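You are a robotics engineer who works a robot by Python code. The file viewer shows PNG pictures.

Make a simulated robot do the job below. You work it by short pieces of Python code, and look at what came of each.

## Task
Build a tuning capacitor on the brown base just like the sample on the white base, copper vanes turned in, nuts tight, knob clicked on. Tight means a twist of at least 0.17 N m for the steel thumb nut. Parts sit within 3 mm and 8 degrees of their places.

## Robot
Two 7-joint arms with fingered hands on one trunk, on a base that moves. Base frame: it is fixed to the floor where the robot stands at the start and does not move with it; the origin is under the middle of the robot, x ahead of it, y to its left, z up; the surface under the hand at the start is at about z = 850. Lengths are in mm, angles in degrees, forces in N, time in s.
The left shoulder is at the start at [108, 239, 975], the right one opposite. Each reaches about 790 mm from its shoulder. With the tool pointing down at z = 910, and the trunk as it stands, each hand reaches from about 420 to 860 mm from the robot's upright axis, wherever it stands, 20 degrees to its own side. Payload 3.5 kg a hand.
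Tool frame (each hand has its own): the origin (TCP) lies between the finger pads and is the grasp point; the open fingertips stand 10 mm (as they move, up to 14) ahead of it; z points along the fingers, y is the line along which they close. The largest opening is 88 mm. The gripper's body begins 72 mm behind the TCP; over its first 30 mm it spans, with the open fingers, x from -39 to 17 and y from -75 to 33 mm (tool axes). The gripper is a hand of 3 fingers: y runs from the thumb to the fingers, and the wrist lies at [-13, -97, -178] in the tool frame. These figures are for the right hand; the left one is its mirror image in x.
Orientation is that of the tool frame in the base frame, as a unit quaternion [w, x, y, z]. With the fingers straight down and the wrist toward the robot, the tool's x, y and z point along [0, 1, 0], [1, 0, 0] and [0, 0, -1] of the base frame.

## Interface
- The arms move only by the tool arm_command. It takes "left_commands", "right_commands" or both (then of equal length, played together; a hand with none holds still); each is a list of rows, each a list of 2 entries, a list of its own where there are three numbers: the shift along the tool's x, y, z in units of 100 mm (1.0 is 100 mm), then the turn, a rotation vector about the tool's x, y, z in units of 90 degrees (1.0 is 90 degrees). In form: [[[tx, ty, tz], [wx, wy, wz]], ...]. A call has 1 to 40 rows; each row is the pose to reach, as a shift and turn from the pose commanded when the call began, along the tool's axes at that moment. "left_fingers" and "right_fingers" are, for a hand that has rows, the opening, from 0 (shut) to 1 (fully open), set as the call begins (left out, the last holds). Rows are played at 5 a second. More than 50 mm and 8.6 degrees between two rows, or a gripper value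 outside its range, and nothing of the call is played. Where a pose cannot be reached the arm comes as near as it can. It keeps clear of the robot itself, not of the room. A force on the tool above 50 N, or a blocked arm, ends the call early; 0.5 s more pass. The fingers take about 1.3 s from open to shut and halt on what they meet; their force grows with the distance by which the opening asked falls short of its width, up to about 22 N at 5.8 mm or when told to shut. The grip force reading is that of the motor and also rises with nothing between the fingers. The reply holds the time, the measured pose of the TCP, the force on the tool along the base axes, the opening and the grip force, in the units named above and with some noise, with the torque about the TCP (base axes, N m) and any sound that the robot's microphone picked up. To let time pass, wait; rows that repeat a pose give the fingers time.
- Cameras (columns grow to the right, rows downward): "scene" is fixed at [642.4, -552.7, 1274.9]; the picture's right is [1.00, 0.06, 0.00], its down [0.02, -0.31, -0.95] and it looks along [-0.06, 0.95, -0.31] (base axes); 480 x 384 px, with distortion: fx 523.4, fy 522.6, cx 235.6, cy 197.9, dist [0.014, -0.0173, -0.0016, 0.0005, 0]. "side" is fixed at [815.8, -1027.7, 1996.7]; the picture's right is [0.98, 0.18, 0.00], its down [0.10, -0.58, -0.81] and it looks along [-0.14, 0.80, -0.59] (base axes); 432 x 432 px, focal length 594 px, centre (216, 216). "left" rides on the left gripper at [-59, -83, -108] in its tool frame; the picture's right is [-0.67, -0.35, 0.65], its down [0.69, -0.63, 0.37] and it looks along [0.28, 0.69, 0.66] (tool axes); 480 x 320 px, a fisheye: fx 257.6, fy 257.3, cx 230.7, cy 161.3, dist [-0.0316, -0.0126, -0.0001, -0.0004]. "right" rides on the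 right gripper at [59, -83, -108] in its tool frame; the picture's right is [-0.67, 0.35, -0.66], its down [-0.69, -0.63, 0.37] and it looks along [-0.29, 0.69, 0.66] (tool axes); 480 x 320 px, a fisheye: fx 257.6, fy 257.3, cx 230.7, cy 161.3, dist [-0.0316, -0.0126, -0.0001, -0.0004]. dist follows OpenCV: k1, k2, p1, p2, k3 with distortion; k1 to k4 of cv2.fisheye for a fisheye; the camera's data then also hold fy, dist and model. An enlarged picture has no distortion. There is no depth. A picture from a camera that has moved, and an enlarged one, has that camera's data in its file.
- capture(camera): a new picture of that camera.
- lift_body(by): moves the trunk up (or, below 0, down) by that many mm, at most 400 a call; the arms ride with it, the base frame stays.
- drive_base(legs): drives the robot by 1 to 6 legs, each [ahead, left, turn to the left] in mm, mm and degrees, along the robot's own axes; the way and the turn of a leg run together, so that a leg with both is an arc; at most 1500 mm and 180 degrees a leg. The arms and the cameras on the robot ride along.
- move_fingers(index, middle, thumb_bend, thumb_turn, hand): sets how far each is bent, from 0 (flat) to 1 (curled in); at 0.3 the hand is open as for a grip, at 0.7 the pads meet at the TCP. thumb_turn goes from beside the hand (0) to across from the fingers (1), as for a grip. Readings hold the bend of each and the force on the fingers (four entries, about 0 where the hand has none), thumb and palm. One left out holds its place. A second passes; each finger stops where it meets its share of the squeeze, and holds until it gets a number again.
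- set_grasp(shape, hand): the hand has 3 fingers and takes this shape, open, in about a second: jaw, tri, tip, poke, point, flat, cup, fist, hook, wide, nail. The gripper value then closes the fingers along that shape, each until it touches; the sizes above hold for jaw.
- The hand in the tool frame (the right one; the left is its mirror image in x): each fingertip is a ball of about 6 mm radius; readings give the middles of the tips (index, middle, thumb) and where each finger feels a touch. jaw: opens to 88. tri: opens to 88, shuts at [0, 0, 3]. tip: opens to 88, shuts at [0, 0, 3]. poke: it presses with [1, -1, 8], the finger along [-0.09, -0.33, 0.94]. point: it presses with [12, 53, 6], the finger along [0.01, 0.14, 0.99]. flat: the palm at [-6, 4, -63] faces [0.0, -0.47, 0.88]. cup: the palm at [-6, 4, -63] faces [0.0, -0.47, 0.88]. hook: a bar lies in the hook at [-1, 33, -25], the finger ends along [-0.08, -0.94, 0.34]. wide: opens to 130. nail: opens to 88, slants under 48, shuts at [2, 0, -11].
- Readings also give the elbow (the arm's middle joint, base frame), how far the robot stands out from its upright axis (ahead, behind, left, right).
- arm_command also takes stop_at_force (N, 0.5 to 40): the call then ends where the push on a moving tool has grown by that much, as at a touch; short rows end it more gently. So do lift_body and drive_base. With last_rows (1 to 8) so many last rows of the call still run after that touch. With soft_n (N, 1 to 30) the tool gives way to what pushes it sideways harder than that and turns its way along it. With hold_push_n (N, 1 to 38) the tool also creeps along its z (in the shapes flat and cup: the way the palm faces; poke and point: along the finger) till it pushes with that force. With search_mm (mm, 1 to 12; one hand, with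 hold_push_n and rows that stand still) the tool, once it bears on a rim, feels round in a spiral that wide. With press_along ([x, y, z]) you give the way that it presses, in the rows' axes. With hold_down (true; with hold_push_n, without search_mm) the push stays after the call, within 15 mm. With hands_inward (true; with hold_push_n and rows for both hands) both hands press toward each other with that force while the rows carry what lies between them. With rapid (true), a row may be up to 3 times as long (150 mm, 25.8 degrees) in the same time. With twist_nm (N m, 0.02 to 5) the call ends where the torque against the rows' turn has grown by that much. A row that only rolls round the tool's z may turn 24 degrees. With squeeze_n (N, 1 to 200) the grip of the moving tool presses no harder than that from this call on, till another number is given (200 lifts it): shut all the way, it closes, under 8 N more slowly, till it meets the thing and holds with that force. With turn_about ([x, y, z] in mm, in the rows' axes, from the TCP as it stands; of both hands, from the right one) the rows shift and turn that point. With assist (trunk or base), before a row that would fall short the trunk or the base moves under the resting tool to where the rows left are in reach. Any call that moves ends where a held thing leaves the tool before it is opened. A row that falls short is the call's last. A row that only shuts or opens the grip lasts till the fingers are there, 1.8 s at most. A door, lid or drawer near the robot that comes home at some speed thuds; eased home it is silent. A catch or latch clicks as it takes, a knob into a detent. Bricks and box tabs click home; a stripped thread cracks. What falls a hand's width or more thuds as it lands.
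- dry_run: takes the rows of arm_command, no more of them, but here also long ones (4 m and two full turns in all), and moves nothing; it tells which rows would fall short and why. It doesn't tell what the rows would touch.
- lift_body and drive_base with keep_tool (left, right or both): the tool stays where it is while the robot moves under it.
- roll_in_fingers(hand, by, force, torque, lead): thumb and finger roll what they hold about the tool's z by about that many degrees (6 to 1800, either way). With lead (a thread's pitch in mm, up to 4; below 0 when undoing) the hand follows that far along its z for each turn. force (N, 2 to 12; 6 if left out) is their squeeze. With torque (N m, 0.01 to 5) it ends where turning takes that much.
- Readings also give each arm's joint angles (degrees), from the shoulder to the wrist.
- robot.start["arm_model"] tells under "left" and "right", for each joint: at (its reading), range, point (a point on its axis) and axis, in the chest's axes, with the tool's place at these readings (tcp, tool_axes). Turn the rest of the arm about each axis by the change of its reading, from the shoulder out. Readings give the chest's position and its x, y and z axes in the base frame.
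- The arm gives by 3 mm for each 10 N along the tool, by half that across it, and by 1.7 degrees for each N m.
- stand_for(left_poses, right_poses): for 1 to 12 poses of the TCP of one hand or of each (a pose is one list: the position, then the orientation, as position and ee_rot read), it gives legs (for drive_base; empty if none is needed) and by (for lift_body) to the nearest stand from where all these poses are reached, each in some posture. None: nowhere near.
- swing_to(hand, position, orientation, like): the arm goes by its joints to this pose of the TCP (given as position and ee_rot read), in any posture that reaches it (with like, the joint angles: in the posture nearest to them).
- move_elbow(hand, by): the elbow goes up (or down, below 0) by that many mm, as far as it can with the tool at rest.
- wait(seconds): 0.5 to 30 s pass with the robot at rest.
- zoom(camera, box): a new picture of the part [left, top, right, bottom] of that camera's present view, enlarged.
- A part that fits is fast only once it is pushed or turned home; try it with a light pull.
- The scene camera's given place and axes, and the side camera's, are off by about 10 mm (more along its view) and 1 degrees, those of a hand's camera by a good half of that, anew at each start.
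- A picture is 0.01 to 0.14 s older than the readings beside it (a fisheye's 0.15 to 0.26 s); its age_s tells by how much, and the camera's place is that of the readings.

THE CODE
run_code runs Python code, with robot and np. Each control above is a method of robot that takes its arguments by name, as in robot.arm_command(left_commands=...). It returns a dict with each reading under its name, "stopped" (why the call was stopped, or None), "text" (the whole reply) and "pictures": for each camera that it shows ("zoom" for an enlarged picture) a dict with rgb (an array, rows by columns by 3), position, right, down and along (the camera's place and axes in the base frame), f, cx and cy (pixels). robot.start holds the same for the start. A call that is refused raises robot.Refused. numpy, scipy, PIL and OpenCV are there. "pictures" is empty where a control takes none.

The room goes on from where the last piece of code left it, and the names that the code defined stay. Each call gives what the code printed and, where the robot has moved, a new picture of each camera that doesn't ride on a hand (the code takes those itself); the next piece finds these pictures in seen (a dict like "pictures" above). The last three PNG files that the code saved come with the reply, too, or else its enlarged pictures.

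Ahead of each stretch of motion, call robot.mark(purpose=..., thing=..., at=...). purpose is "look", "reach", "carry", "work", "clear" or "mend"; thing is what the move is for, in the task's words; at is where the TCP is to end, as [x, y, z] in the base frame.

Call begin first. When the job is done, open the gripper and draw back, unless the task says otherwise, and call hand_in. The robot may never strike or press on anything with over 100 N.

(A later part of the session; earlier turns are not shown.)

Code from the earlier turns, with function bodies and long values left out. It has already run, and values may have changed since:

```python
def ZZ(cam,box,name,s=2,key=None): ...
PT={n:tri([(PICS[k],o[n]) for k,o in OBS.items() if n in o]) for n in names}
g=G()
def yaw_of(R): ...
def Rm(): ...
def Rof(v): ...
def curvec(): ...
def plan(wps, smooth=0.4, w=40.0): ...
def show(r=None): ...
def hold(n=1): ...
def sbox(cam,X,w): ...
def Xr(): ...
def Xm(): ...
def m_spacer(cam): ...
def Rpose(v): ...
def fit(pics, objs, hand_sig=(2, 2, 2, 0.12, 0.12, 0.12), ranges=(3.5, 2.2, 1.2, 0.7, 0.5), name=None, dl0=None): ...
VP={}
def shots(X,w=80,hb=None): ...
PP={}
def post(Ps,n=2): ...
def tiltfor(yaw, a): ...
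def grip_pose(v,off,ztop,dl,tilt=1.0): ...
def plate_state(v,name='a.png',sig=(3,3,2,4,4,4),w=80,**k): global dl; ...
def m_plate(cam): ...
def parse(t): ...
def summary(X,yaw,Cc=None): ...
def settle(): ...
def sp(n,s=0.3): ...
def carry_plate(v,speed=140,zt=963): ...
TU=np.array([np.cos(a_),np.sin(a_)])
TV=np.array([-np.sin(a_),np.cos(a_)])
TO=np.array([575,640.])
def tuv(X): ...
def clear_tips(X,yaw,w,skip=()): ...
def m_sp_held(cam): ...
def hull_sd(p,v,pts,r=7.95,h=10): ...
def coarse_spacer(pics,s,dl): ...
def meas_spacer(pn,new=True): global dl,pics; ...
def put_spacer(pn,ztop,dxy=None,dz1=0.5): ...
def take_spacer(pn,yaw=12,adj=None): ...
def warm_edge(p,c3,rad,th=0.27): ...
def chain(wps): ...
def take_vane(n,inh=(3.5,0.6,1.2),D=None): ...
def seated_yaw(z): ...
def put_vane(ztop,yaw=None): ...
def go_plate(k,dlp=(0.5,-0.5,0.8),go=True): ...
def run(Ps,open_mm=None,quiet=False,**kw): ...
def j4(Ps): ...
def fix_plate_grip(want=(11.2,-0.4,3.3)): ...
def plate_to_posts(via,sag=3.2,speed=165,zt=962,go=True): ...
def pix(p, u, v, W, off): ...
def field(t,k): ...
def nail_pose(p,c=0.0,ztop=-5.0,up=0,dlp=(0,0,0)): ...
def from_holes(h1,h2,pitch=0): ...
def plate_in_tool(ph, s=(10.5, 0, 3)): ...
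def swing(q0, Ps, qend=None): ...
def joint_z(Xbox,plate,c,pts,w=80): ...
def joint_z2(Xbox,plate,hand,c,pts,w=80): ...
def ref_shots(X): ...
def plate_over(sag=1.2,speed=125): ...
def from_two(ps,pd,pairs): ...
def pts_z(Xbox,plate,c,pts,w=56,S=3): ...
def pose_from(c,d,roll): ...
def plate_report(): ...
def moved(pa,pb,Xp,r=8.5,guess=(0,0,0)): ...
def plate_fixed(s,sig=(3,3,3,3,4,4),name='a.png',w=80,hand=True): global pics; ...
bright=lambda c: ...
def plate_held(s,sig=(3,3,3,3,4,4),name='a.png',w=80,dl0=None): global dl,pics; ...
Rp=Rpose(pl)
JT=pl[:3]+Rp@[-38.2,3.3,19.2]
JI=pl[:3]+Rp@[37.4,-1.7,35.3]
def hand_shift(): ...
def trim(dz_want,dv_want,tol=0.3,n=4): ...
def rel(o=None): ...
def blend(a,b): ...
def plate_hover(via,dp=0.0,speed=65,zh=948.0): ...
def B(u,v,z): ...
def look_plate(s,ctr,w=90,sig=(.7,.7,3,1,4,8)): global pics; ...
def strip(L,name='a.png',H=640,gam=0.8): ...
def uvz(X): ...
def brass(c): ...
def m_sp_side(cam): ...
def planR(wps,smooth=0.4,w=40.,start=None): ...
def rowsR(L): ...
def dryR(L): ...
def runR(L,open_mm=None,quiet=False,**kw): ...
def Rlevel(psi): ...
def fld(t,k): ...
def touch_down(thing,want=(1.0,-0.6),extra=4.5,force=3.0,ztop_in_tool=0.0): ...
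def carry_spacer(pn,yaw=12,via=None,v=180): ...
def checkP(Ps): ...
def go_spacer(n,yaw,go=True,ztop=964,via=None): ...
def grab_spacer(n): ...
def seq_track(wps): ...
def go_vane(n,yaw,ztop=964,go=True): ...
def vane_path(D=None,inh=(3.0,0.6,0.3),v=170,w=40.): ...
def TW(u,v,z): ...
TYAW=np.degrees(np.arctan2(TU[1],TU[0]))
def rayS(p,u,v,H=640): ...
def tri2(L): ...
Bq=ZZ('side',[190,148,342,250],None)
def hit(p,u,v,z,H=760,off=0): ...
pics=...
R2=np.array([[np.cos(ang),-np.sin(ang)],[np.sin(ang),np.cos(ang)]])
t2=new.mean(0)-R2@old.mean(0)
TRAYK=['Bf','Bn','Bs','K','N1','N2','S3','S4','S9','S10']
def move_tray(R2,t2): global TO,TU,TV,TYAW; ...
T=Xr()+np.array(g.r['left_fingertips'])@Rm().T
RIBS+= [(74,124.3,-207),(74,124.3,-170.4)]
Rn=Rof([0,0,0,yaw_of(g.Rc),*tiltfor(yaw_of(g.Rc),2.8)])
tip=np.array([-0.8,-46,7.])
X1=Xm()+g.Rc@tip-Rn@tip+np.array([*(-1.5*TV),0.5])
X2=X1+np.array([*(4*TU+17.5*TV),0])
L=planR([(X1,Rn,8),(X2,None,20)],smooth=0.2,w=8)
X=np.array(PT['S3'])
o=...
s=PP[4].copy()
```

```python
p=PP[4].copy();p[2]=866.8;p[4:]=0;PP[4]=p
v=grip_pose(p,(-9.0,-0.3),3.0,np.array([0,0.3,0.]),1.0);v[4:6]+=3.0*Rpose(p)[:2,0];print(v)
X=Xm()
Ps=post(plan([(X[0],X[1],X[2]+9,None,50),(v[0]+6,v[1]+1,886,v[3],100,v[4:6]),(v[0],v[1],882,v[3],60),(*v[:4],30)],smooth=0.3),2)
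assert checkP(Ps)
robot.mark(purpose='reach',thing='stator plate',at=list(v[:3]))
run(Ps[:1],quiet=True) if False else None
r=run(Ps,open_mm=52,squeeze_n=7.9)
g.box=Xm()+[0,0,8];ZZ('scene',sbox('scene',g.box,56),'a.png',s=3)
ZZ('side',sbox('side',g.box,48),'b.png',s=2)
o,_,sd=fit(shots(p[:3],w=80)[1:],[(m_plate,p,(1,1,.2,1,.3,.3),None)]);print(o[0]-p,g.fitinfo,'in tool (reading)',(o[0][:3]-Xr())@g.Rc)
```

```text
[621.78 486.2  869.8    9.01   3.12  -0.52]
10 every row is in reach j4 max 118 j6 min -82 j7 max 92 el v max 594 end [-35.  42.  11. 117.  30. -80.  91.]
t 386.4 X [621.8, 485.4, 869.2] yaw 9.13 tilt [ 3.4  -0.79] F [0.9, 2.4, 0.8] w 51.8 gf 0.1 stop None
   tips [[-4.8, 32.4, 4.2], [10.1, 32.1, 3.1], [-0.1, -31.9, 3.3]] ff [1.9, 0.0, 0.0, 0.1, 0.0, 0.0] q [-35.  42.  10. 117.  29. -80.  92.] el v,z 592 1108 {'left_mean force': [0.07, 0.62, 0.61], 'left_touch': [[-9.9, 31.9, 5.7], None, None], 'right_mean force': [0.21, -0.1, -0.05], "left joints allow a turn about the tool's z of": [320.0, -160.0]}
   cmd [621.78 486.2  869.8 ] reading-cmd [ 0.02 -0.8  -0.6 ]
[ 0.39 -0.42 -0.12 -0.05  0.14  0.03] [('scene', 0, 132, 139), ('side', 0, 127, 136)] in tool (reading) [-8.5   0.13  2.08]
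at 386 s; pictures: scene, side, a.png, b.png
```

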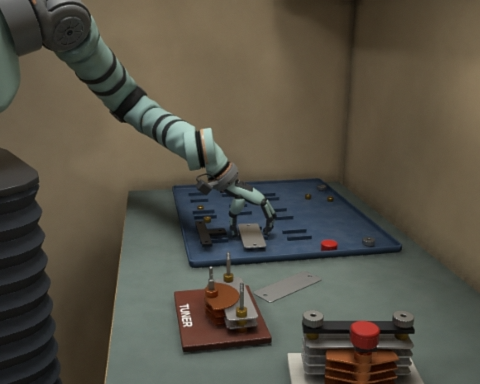

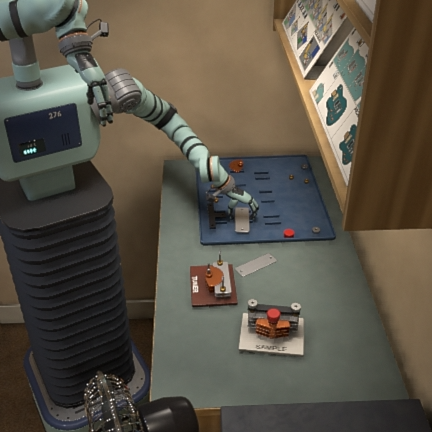

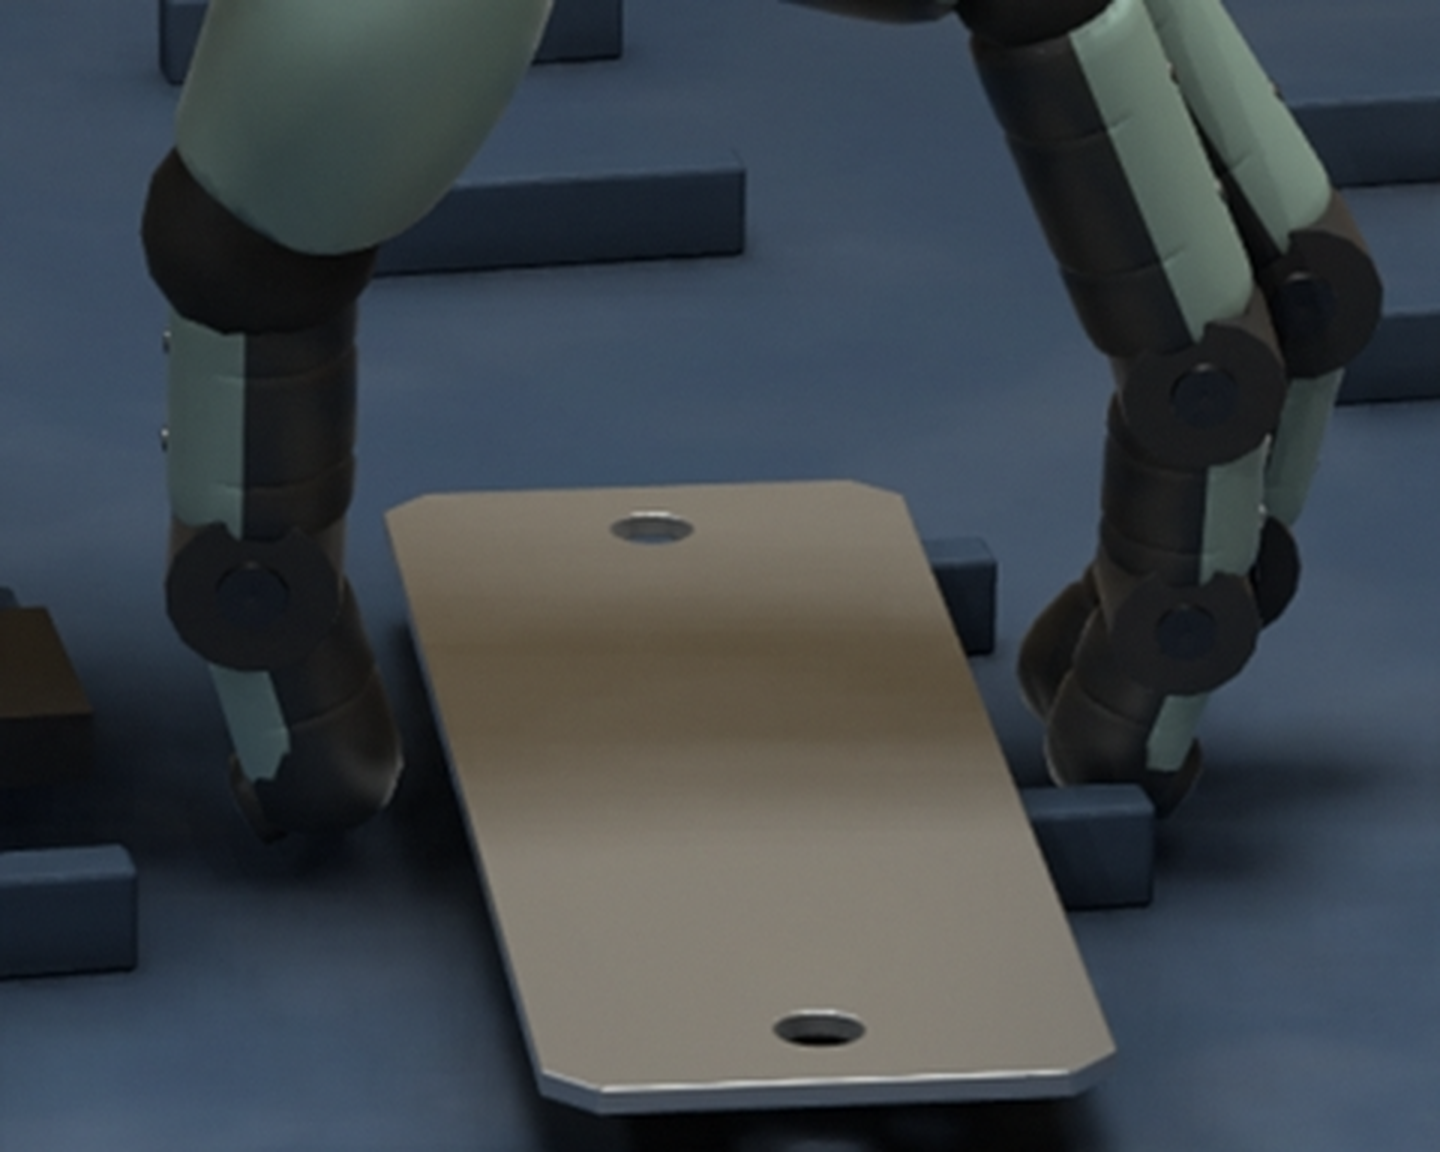

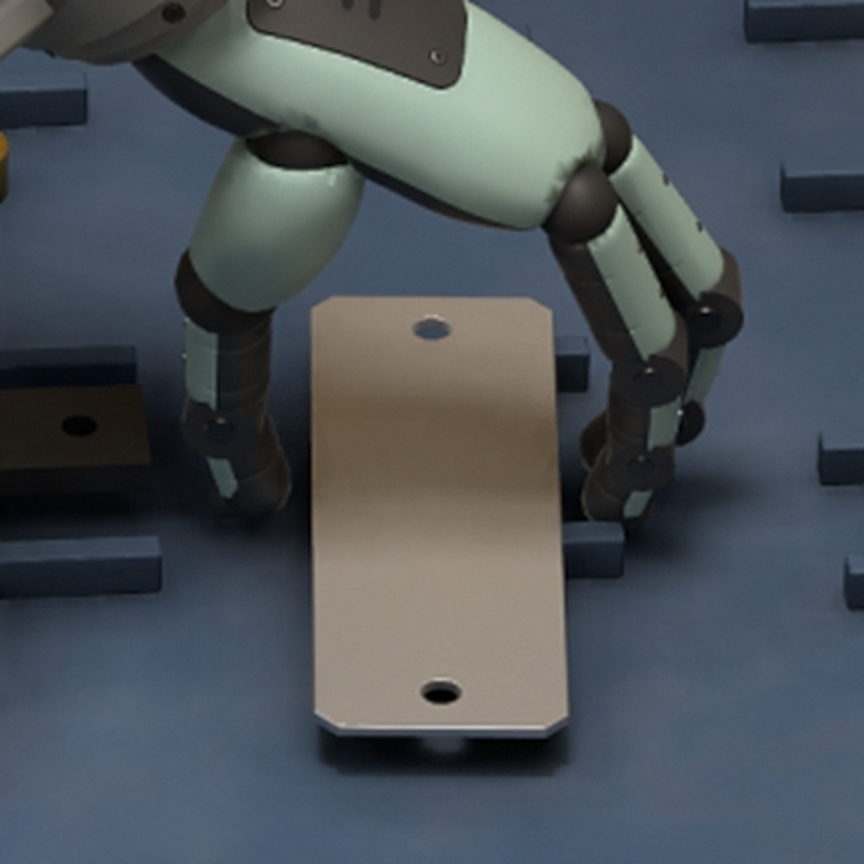

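```python
p=o[0].copy();p[2]=866.8;p[4:]=0;PP[4]=p
print(pts_z(g.box,p,-8.5,[(252,594,-7),(1204,395,-12),(1186,633,-11.5)]))
A=ZZ('scene',sbox('scene',g.box,56),None);Bq=ZZ('side',sbox('side',g.box,48),None);Rp=Rpose(p)
for nm,a,b in [('thumbDIP',(252,594),(217,428)),('idxPIP',(1204,395),(650,382)),('idxDIP',(1186,633),(644,472)),('midPIP',(1305,296),(707,318))]:
    X,e=tri2([rayS(A,*a,H=1152),rayS(Bq,*b,H=864)]);print(nm,((X-p[:3])@Rp).round(1),e)
    if nm=='thumbDIP': JT=X
    if nm=='idxPIP': JI=X
X,e=tri2([rayS(A,1152,806,H=1152),rayS(Bq,623,535,H=864)]);print('rib corner',tuv(X),X[2],e)
```

```text
[(-38.4, 15.58), (36.9, 31.61), (36.0, 11.26)]
thumbDIP [-38.7   1.3  15.7] [0.34, 0.34]
idxPIP [36.4 -7.3 33. ] [0.1, 0.1]
idxDIP [35.9 -5.3 12. ] [0.32, 0.32]
midPIP [47.   8.9 35.1] [0.04, 0.04]
rib corner [  35.89 -195.11] 863.8745469796928 [0.16, 0.16]
at 386 s; pictures: 1049_zoom.png, 1050_zoom.png, 1051_zoom.png
```

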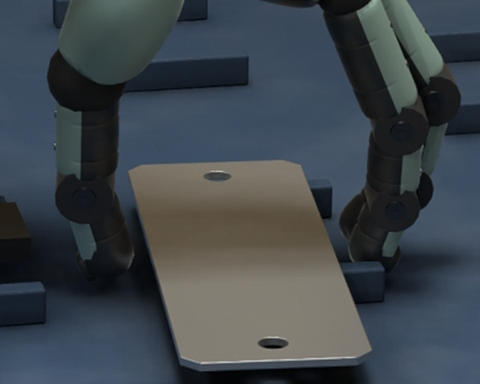

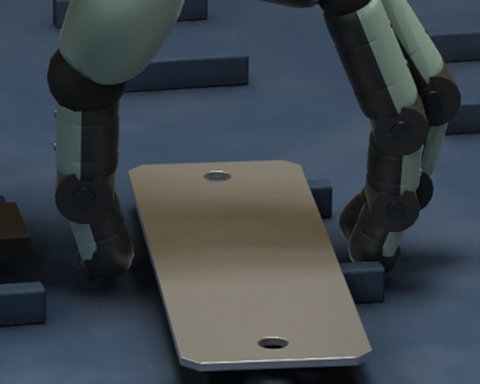

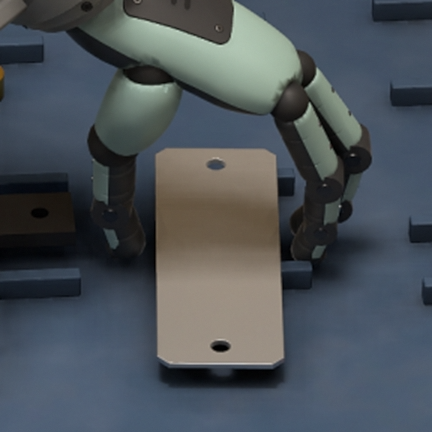

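```python
g.X0=Xm();RB,R0=ref_shots(g.X0)
v=curvec();v[2]+=0.5;v[:3]+=Rp[:,1]*1.0
run(np.repeat([v],2,0),quiet=True)
m=trim(0.5,1.0,tol=0.4,n=1);print(m);show()
```

```text
thumb [0.   0.62 0.53] index [-0.02  0.19  0.61]
[-0.01  0.41  0.57]
t 386.8 X [621.2, 485.2, 869.1] yaw 9.30 tilt [ 3.31 -0.71] F [-0.4, -0.4, 0.9] w 51.8 gf 0.0 stop None
   tips [[-4.8, 32.4, 4.2], [10.1, 32.1, 3.1], [-0.1, -31.9, 3.3]] ff [0.8, 0.0, 0.1, 0.1, 0.1, 0.1] q [-35.  42.  11. 117.  29. -80.  92.] el v,z 592 1106 {'left_touch': [[-10.0, 31.9, 4.2], None, None], "left joints allow a turn about the tool's z of": [320.0, -160.0]}
at 387 s; pictures: scene, side, 1053_zoom.png, 1055_zoom.png, 1056_zoom.png
```

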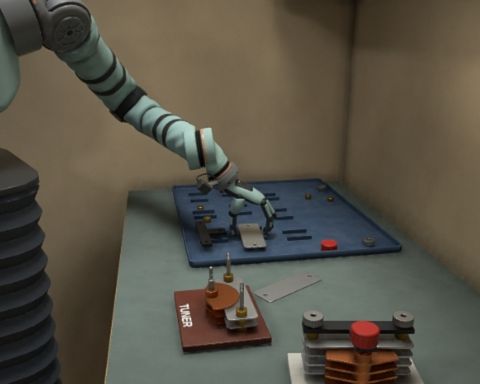

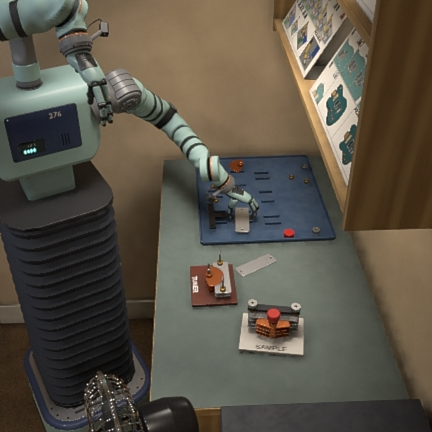

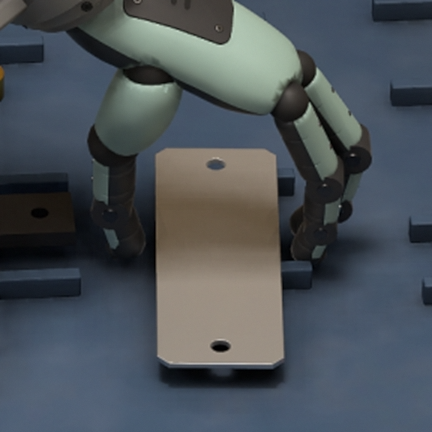

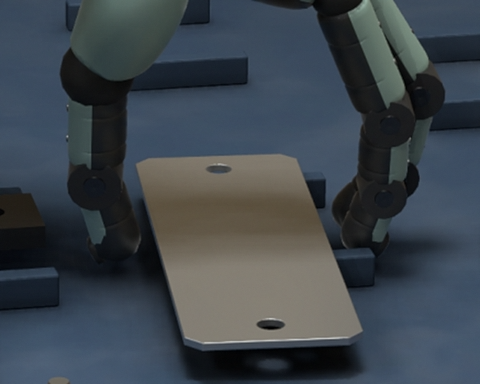

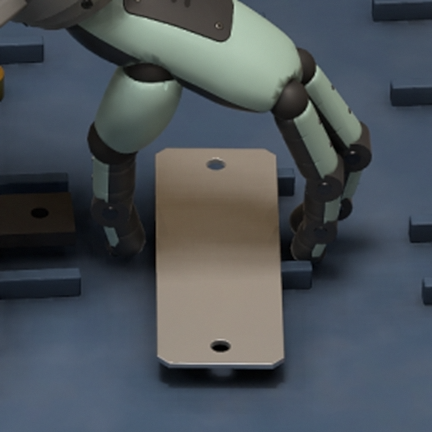

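```python
robot.mark(purpose='reach',thing='stator plate',at=list(Xm()))
r=run(hold(7),open_mm=36,squeeze_n=7.9)
g.ob=plate_state(PP[4],sig=(1.5,1.5,1,2,2,2));rel()
```

```text
t 389.0 X [621.2, 485.4, 868.7] yaw 8.81 tilt [ 3.31 -0.72] F [0.5, 0.1, 0.8] w 39.2 gf 5.4 stop None
   tips [[-5.5, 26.3, 4.4], [9.1, 26.1, 3.1], [-1.2, -26.4, 2.7]] ff [2.9, 2.6, 0.0, 0.0, 5.3, 0.0] q [-36.  42.  11. 117.  29. -80.  92.] el v,z 592 1109 {'left_mean force': [0.37, 0.49, -0.02], 'left_touch': [[-5.2, 21.7, 3.5], [9.0, 20.8, 4.7], [-0.3, -21.6, 2.7]], 'right_mean force': [-0.3, -0.11, 0.11], "left joints allow a turn about the tool's z of": [320.0, -160.0]}
   cmd [621.63 487.19 870.3 ] reading-cmd [-0.43 -1.79 -1.6 ]
plate [623.13 476.98 866.65   9.69   0.1    0.47] hand [-1.17 -1.18  0.68] [('left', 0, 93, 105), ('scene', 0, 121, 127), ('side', 0, 126, 134)]
   in tool [-9.55  1.17  3.85]
   yaw,pitch,roll in hand [-0.76  2.81  1.48]
at 389 s; pictures: scene, side, a.png
```

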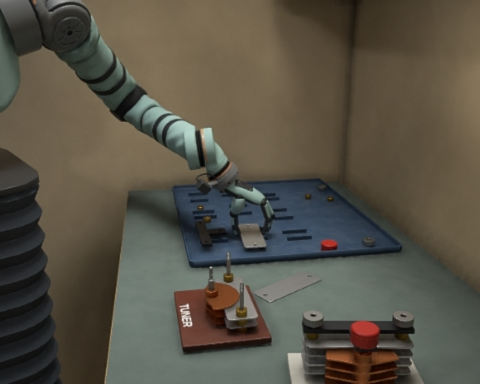

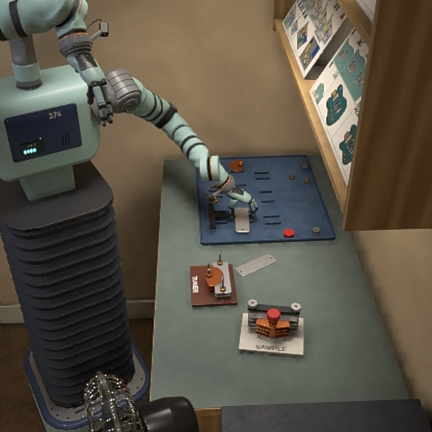

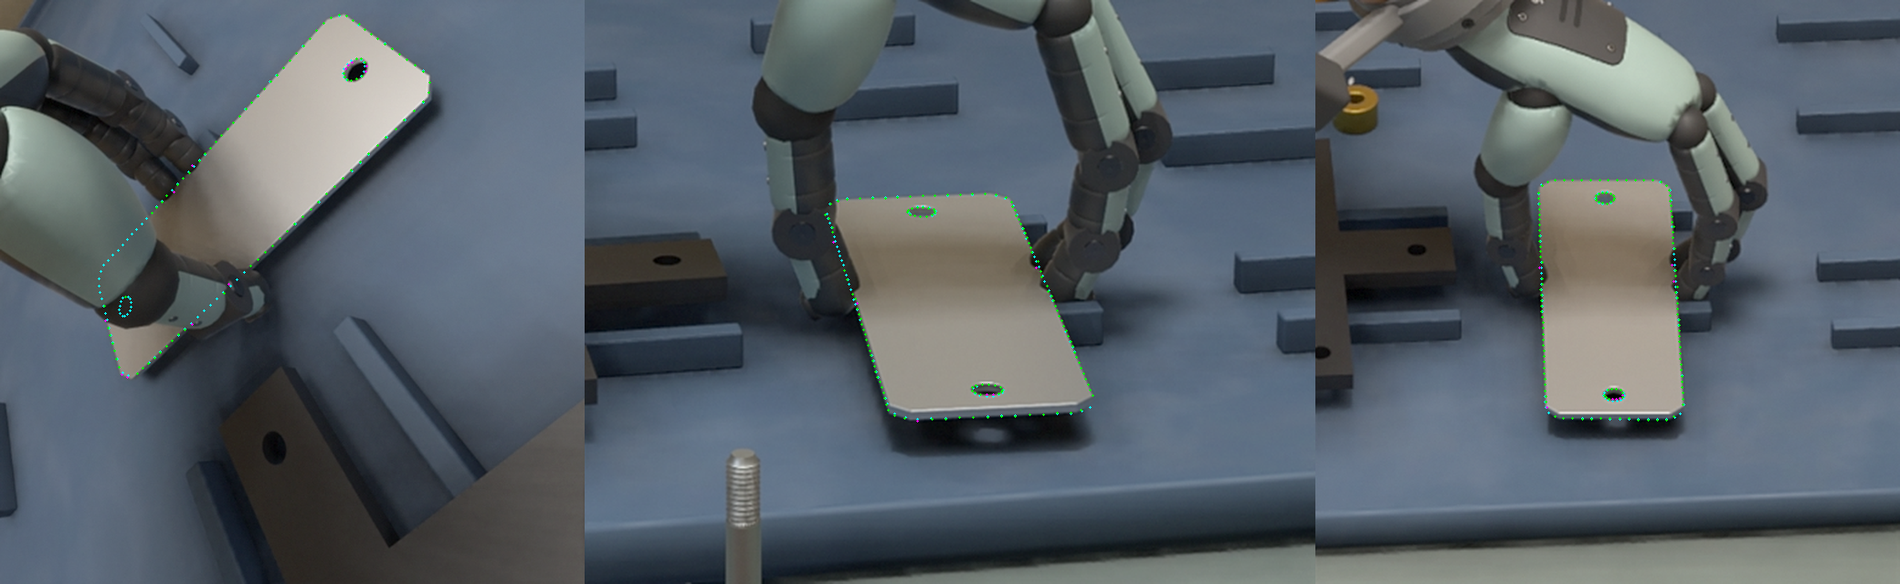

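```python
for t in g.log:
    w=float(fld(t,'left_width'))
    if 25<w<50 and float(fld(t,'left_finger_force'))>1: print(fld(t,'time_s'),fld(t,'left_shape'),fld(t,'left_position'),'w',w,'gf',fld(t,'left_finger_force'),fld(t,'left_finger forces')[:-5],fld(t,'left_fingertips'),'T',fld(t,'left_touch'))
```

```text
57.7 jaw [629.9, 459.5, 866.4] w 38.2 gf 14.2 [3.7, 0.1, 0.1, 0.0, 2.0, [[-4.1, 24.4, 2.5], [8.7, 24.7, 2.3], [-0.8, -24.2, 1.3]] T [[-4.6, 22.5, 1.9], -, [-3.8, -22.3, 1.5]]
71.6 jaw [629.9, 468.9, 868.3] w 41.6 gf 1.1 [0.9, 0.5, 0.1, 0.1, 1.2, [[-5.1, 27.3, 4.5], [8.8, 27.4, 3.4], [-0.5, -28.3, 3.3]] T [[-4.2, 22.1, 3.4], [9.0, 22.3, 2.9], [-0.7, -22.0, 2.8]]
72.6 jaw [629.8, 468.9, 868.2] w 40.9 gf 4.1 [2.5, 1.2, 0.1, 0.0, 3.6, [[-5.5, 26.2, 2.9], [8.8, 27.4, 3.4], [0.2, -27.3, 2.5]] T [[-5.2, 22.6, 3.3], [9.2, 21.5, 3.2], [-0.5, -21.8, 2.7]]
73.9 jaw [630.8, 469.4, 879.1] w 40.5 gf 3.8 [2.3, 1.0, 0.1, 0.1, 3.2, [[-5.5, 26.2, 2.9], [8.8, 27.4, 3.4], [0.2, -27.3, 2.5]] T [[-4.2, 21.7, 2.7], [9.2, 22.2, 2.9], [-0.1, -22.6, 2.9]]
90.6 nail [687.6, 281.8, 857.9] w 38.4 gf 5.4 [4.9, 0.0, 0.0, 0.0, 4.8, [[-1.5, 23.2, -10.2], [6.9, -3.2, -47.6], [-1.3, -27.4, -10.7]] T [[3.3, 20.8, -4.4], -, [2.7, -24.2, -5.4]]
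93.2 nail [678.7, 272.7, 939.4] w 26.3 gf 4.3 [0.0, 0.0, 0.1, 0.1, 0.1, [[-2.5, 18.3, -11.4], [7.9, -2.9, -41.0], [-1.2, -20.6, -11.2]] T None
105.6 jaw [590.5, 622.6, 869.4] w 39.2 gf 6.7 [3.7, 2.4, 0.1, 0.0, 6.2, [[-5.3, 25.7, 4.1], [8.6, 26.2, 3.0], [-0.1, -26.6, 2.4]] T [[-4.7, 22.5, 4.0], [9.0, 22.3, 2.8], [0.5, -22.0, 2.4]]
107.5 jaw [590.4, 621.3, 880.2] w 39.5 gf 6.0 [4.0, 2.2, 0.0, 0.0, 6.2, [[-5.6, 25.3, 3.2], [8.6, 26.2, 3.0], [-0.1, -26.6, 2.4]] T [[-4.8, 22.1, 3.2], [9.1, 21.9, 3.8], [-0.4, -21.5, 2.7]]
115.1 jaw [610.8, 162.9, 944.5] w 39.5 gf 6.0 [3.5, 2.1, 0.0, 0.1, 5.6, [[-5.6, 25.3, 3.2], [8.6, 26.2, 3.0], [-0.1, -26.6, 2.4]] T [[-5.4, 21.5, 3.0], [8.3, 21.6, 3.9], [0.2, -21.4, 3.6]]
178.8 jaw [481.6, 713.8, 869.4] w 39.3 gf 6.5 [3.7, 2.8, 0.0, 0.0, 6.5, [[-4.7, 25.8, 4.4], [9.8, 25.8, 2.5], [-0.9, -26.7, 3.3]] T [[-5.3, 22.2, 3.7], [9.1, 21.7, 3.3], [-0.9, -21.8, 3.1]]
189.7 nail [549.7, 574.1, 856.6] w 39.3 gf 5.4 [3.6, 0.0, 0.1, 0.0, 5.0, [[-0.8, 25.2, -11.6], [7.4, -2.0, -47.4], [0.2, -25.3, -11.3]] T [[2.0, 22.3, -6.0], -, [-0.9, -21.4, -7.3]]
191.6 nail [551.3, 575.1, 864.1] w 38.7 gf 4.8 [3.3, 0.1, 0.0, 0.0, 5.7, [[-0.8, 25.2, -11.6], [7.4, -2.0, -47.4], [0.2, -25.3, -11.3]] T [[2.8, 22.5, -6.2], -, [-0.2, -22.4, -6.2]]
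194.0 nail [587.8, 634.5, 860.3] w 38.4 gf 4.9 [3.6, 0.0, 0.0, 0.0, 6.5, [[-0.8, 25.2, -11.6], [7.4, -2.0, -47.4], [-1.3, -25.2, -10.2]] T [[3.0, 21.5, -6.5], -, [-0.7, -21.8, -6.0]]
202.7 jaw [592.0, 621.5, 868.9] w 40.3 gf 6.3 [3.9, 2.2, 0.0, 0.1, 6.2, [[-6.0, 25.0, 2.8], [9.3, 25.5, 2.8], [0.1, -26.7, 1.8]] T [[-4.4, 21.2, 3.8], [8.8, 21.4, 3.4], [0.4, -22.0, 2.6]]
204.4 jaw [591.7, 622.1, 880.6] w 40.3 gf 7.2 [4.0, 2.1, 0.0, 0.0, 6.2, [[-6.0, 25.0, 2.8], [9.3, 25.5, 2.8], [0.1, -26.7, 1.8]] T [[-5.0, 21.1, 3.0], [9.6, 21.6, 3.0], [-0.5, -21.8, 1.5]]
214.1 jaw [605.8, 457.6, 865.7] w 33.2 gf 1.4 [0.3, 0.1, 0.1, 0.0, 0.3, [[-5.2, 22.0, 2.5], [8.9, 21.8, 2.9], [-0.2, -20.8, 1.7]] T None
225.3 nail [609.5, 439.6, 859.3] w 38.5 gf 5.0 [4.6, 0.0, 0.0, 0.1, 5.7, [[-1.5, 23.8, -10.9], [6.9, -3.1, -45.2], [-1.7, -25.2, -11.0]] T [[1.0, 21.1, -7.4], -, [-1.6, -22.7, -6.0]]
226.8 nail [611.5, 440.6, 864.7] w 25.3 gf 5.8 [0.0, 0.0, 0.1, 0.0, 0.1, [[-1.8, 17.3, -10.2], [7.3, -2.6, -40.8], [-0.2, -20.2, -12.3]] T None
236.2 jaw [681.0, 615.7, 867.4] w 39.8 gf 3.9 [2.0, 1.3, 0.0, 0.0, 3.4, [[-4.7, 25.0, 3.5], [8.9, 24.3, 2.6], [-0.2, -28.9, 2.7]] T [[-5.3, 21.2, 2.4], [9.3, 21.2, 3.8], [-0.3, -23.1, 2.7]]
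237.3 jaw [681.0, 615.7, 867.3] w 40.2 gf 5.8 [2.8, 1.5, 0.1, 0.0, 4.4, [[-4.6, 26.0, 3.1], [8.9, 24.3, 2.6], [0.1, -27.5, 1.0]] T [[-5.3, 20.9, 2.8], [8.1, 20.4, 3.6], [0.2, -22.8, 2.1]]
239.1 jaw [679.4, 614.4, 881.2] w 39.4 gf 5.5 [3.3, 1.8, 0.1, 0.1, 5.4, [[-4.6, 26.0, 3.1], [8.9, 24.3, 2.6], [0.1, -27.5, 1.0]] T [[-5.0, 21.3, 2.9], [9.1, 21.1, 2.1], [0.2, -23.4, 2.0]]
246.7 jaw [681.2, 610.1, 868.5] w 39.8 gf 8.0 [4.7, 2.7, 0.0, 0.0, 7.4, [[-5.4, 25.7, 3.3], [8.7, 25.2, 3.6], [0.1, -25.2, 1.9]] T [[-5.3, 21.2, 2.9], [8.8, 21.9, 3.0], [0.0, -22.5, 1.4]]
248.6 jaw [682.0, 610.1, 881.2] w 39.8 gf 8.2 [4.5, 2.8, 0.0, 0.0, 7.4, [[-5.4, 25.7, 3.3], [8.7, 25.2, 3.6], [0.1, -25.2, 1.9]] T [[-5.1, 22.1, 2.1], [8.7, 21.9, 2.9], [0.2, -22.5, 1.5]]
252.3 jaw [669.5, 438.5, 888.2] w 39.7 gf 7.7 [4.8, 2.1, 0.0, 0.0, 7.1, [[-5.4, 25.7, 3.3], [8.9, 27.4, 3.3], [0.1, -25.2, 1.9]] T [[-5.4, 21.6, 3.7], [8.7, 21.7, 3.4], [-0.7, -22.6, 2.7]]
259.1 jaw [604.3, 182.6, 949.8] w 39.6 gf 8.6 [4.7, 2.6, 0.0, 0.0, 7.1, [[-5.4, 25.7, 3.3], [9.0, 25.8, 2.7], [0.0, -26.0, 2.9]] T [[-5.0, 21.5, 3.2], [8.6, 21.5, 2.6], [-0.2, -23.1, 3.2]]
260.8 jaw [607.6, 183.6, 941.4] w 39.6 gf 8.3 [4.6, 2.8, 0.1, 0.0, 7.4, [[-5.4, 25.7, 3.3], [9.2, 26.6, 3.6], [1.2, -26.0, 1.7]] T [[-5.2, 22.2, 2.6], [8.1, 22.6, 3.2], [1.2, -21.7, 1.5]]
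262.0 jaw [607.1, 182.3, 940.6] w 39.7 gf 7.9 [5.0, 2.5, 0.0, 0.0, 7.5, [[-5.4, 25.7, 3.3], [8.9, 26.3, 2.9], [0.2, -26.3, 1.6]] T [[-5.5, 22.1, 2.8], [9.1, 21.7, 2.6], [-0.8, -22.2, 2.0]]
263.6 jaw [605.3, 181.3, 939.8] w 40.1 gf 8.0 [4.9, 2.5, 0.0, 0.0, 7.5, [[-5.4, 25.7, 3.3], [8.9, 26.3, 2.9], [0.2, -26.3, 1.6]] T [[-5.4, 22.2, 2.7], [8.9, 21.6, 2.7], [0.1, -21.4, 2.7]]
264.9 jaw [606.0, 182.4, 933.4] w 40.1 gf 7.6 [4.9, 2.6, 0.0, 0.0, 8.2, [[-5.4, 25.7, 3.3], [8.9, 26.3, 2.9], [0.2, -26.3, 1.6]] T [[-5.3, 21.8, 3.0], [8.5, 22.3, 2.5], [-0.1, -23.6, 2.0]]
389.0 jaw [621.2, 485.4, 868.7] w 39.2 gf 5.4 [2.9, 2.6, 0.0, 0.0, 5.3, [[-5.5, 26.3, 4.4], [9.1, 26.1, 3.1], [-1.2, -26.4, 2.7]] T [[-5.2, 21.7, 3.5], [9.0, 20.8, 4.7], [-0.3, -21.6, 2.7]]
at 389 s; pictures: none, as the robot has not moved
```

```python
r=run(hold(3),open_mm=32.8,squeeze_n=7.9)
if 6<r['left_finger forces'][4]<10 and r['left_width']>38:
    X=Xm();robot.mark(purpose='carry',thing='stator plate',at=[X[0],X[1],X[2]+14])
    r=run(post(plan([(X[0],X[1],X[2]+14,None,25)],smooth=0.3),2))
    s=g.ob.copy();s[2]+=14
else: s=g.ob
g.ob=plate_state(s,sig=(1.5,1.5,2,2,4,4));rel()
```

```text
t 389.8 X [621.2, 484.9, 869.0] yaw 8.81 tilt [ 3.31 -0.72] F [-0.1, 1.0, -0.8] w 39.2 gf 5.3 stop None
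   tips [[-5.5, 26.3, 4.4], [9.1, 26.1, 3.1], [-1.2, -26.4, 2.7]] ff [3.6, 2.6, 0.1, 0.0, 5.2, 0.1] q [-35.  42.  11. 117.  29. -80.  92.] el v,z 591 1108 {'left_mean force': [-0.16, 1.35, 0.08], 'left_touch': [[-7.1, 22.9, 4.4], [8.8, 21.3, 3.8], [-1.1, -22.5, 3.1]], 'right_mean force': [-0.51, -0.09, -0.32], "left joints allow a turn about the tool's z of": [320.0, -160.0]}
   cmd [621.63 487.19 870.3 ] reading-cmd [-0.43 -2.29 -1.3 ]
plate [623.29 476.32 866.78  10.19   0.85   0.89] hand [-1.36 -1.63  1.15] [('left', 0, 89, 102), ('scene', 0, 115, 126), ('side', 0, 118, 130)]
   in tool [-9.83  1.48  4.19]
   yaw,pitch,roll in hand [-1.27  1.98  1.79]
at 390 s; pictures: scene, side, a.png
```

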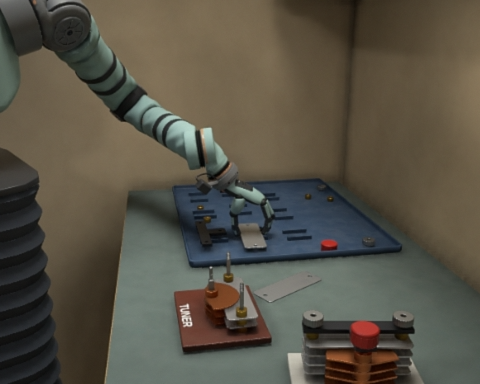

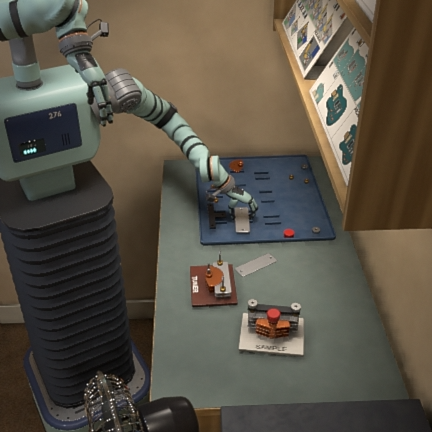

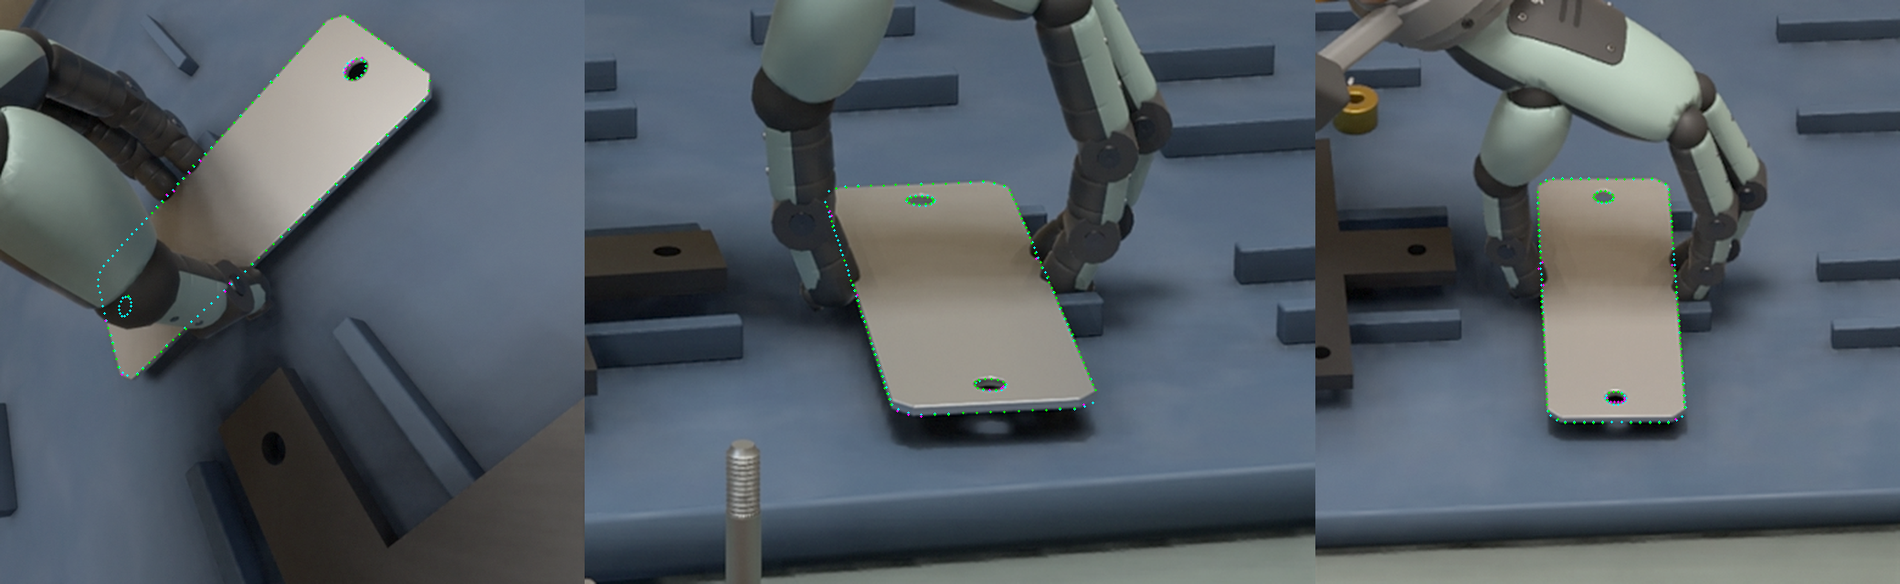

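```python
X=Xm();robot.mark(purpose='carry',thing='stator plate',at=[X[0],X[1],X[2]+14])
r=run(post(plan([(X[0]-0.2,X[1]+1.5,X[2]+3,None,12),(X[0]-0.3,X[1]+2,X[2]+14,None,25)],smooth=0.3),2))
s=g.ob.copy();s[2]+=14;s[1]+=2
g.ob=plate_state(s,sig=(1.5,1.5,2,2,4,4));rel()
```

```text
t 391.7 X [621.6, 487.4, 881.8] yaw 8.73 tilt [ 3.23 -0.81] F [-0.5, 0.2, -0.6] w 39.2 gf 5.2 stop None
   tips [[-5.5, 26.3, 4.4], [9.1, 26.1, 3.1], [-1.2, -26.4, 2.7]] ff [2.6, 2.6, 0.0, 0.1, 5.3, 0.0] q [-36.  43.  12. 120.  32. -82.  92.] el v,z 598 1113 {'left_mean force': [-0.08, -0.25, -0.35], 'left_touch': [[-5.6, 22.1, 4.5], [9.1, 21.2, 3.3], [-0.3, -22.1, 3.2]], 'right_mean force': [0.11, 0.19, -0.14], "left joints allow a turn about the tool's z of": [320.0, -170.0]}
   cmd [621.33 489.19 884.3 ] reading-cmd [ 0.27 -1.79 -2.5 ]
plate [622.89 478.06 880.37  10.15   4.02   1.95] hand [-1.03 -1.91  1.  ] [('left', 0, 94, 106), ('scene', 0, 100, 117), ('side', 0, 117, 136)]
   in tool [-9.77  1.06  4.45]
   yaw,pitch,roll in hand [-1.15 -1.32  2.27]
at 392 s; pictures: scene, side, a.png
```

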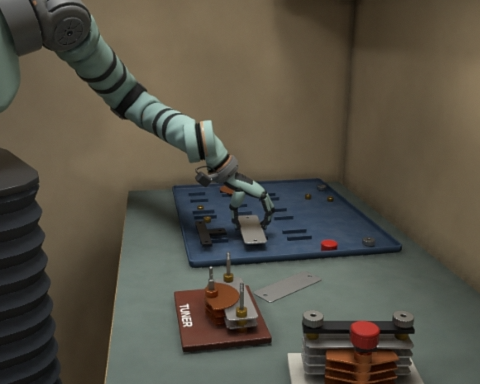

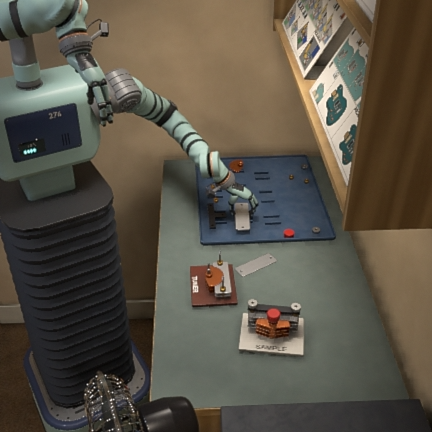

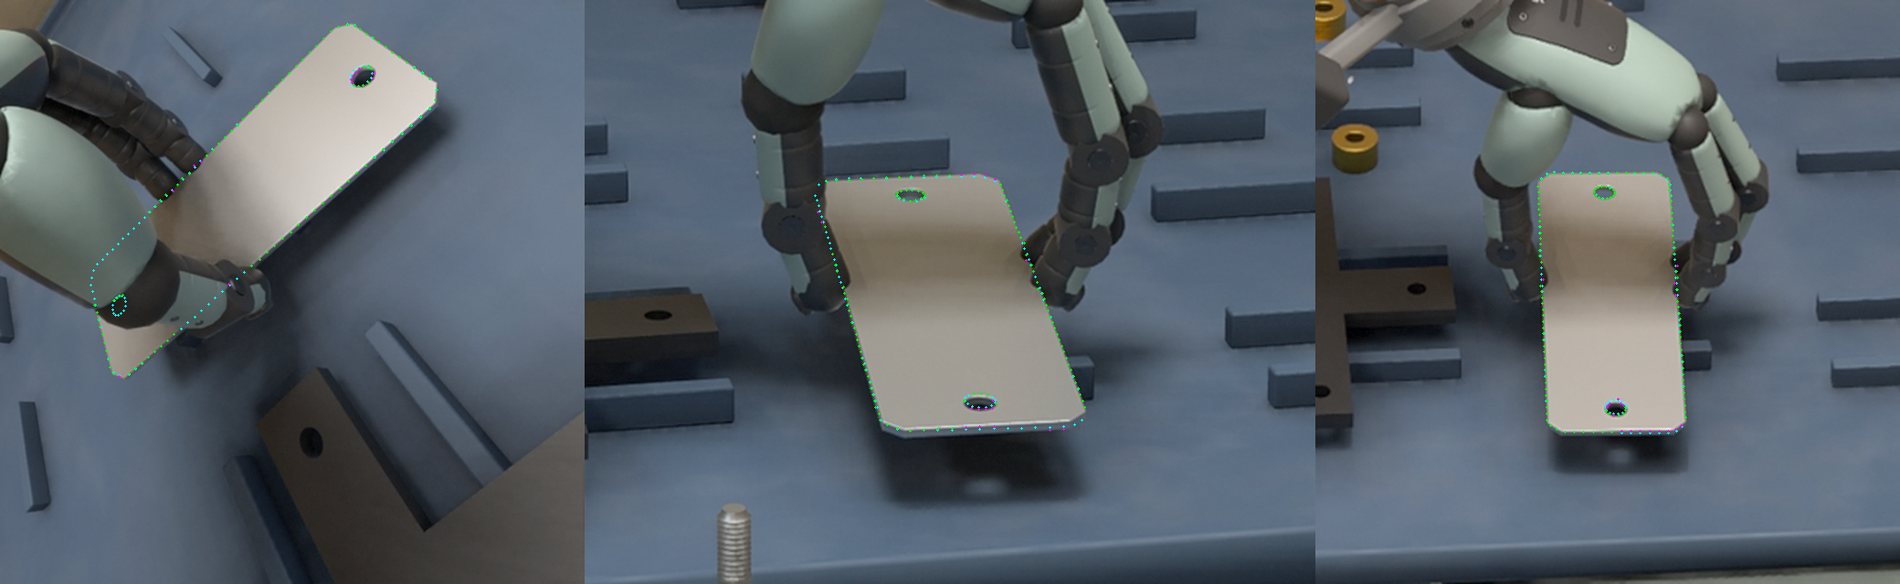

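```python
s=g.ob.copy();s[4]+=1;s[2]-=0.5
a=plate_fixed(s,sig=(1.5,1.5,2,2,4,4));pa=pics
g.r=robot.wait(seconds=1.5)
b=plate_fixed(a,sig=(1.5,1.5,2,2,4,4));print('change',b-a);show()
d=np.abs(pa[0]['rgb'].astype(int)-pics[0]['rgb'].astype(int)).astype(np.uint8)
strip([pics[0],{'rgb':np.clip(d*3,0,255)}],'b.png')
```

```text
plate [622.93 477.88 879.94  10.23   4.8    0.62] [('scene', 0, 116, 125), ('side', 0, 128, 134)] in tool (readings) [-9.69 -0.18  1.35] axes [[0.999, -0.022, -0.032], [-0.032, 0.015, -0.999]]
plate [623.18 478.04 880.36  10.49   2.96   0.74] [('scene', 0, 117, 127), ('side', 0, 124, 135)] in tool (readings) [-9.56  0.09  1.04] axes [[1.0, -0.027, -0.001], [-0.001, 0.022, -1.0]]
change [ 0.24  0.16  0.42  0.26 -1.84  0.13]
t 393.2 X [621.6, 487.4, 881.9] yaw 8.73 tilt [ 3.23 -0.81] F [0.6, 0.4, -0.6] w 38.7 gf 5.3 stop None
   tips [[-5.5, 26.3, 4.4], [10.0, 25.9, 4.1], [-1.2, -26.4, 2.7]] ff [3.0, 2.1, 0.0, 0.1, 5.0, 0.0] q [-36.  43.  12. 120.  32. -82.  92.] el v,z 598 1113 {'left_mean force': [0.05, 0.0, -0.47], 'left_touch': [[-4.7, 22.5, 4.3], [10.4, 21.2, 2.4], [-0.8, -21.3, 3.1]], 'right_mean force': [0.0, -0.11, 0.14]}
at 393 s; pictures: scene, side, a.png, b.png
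```

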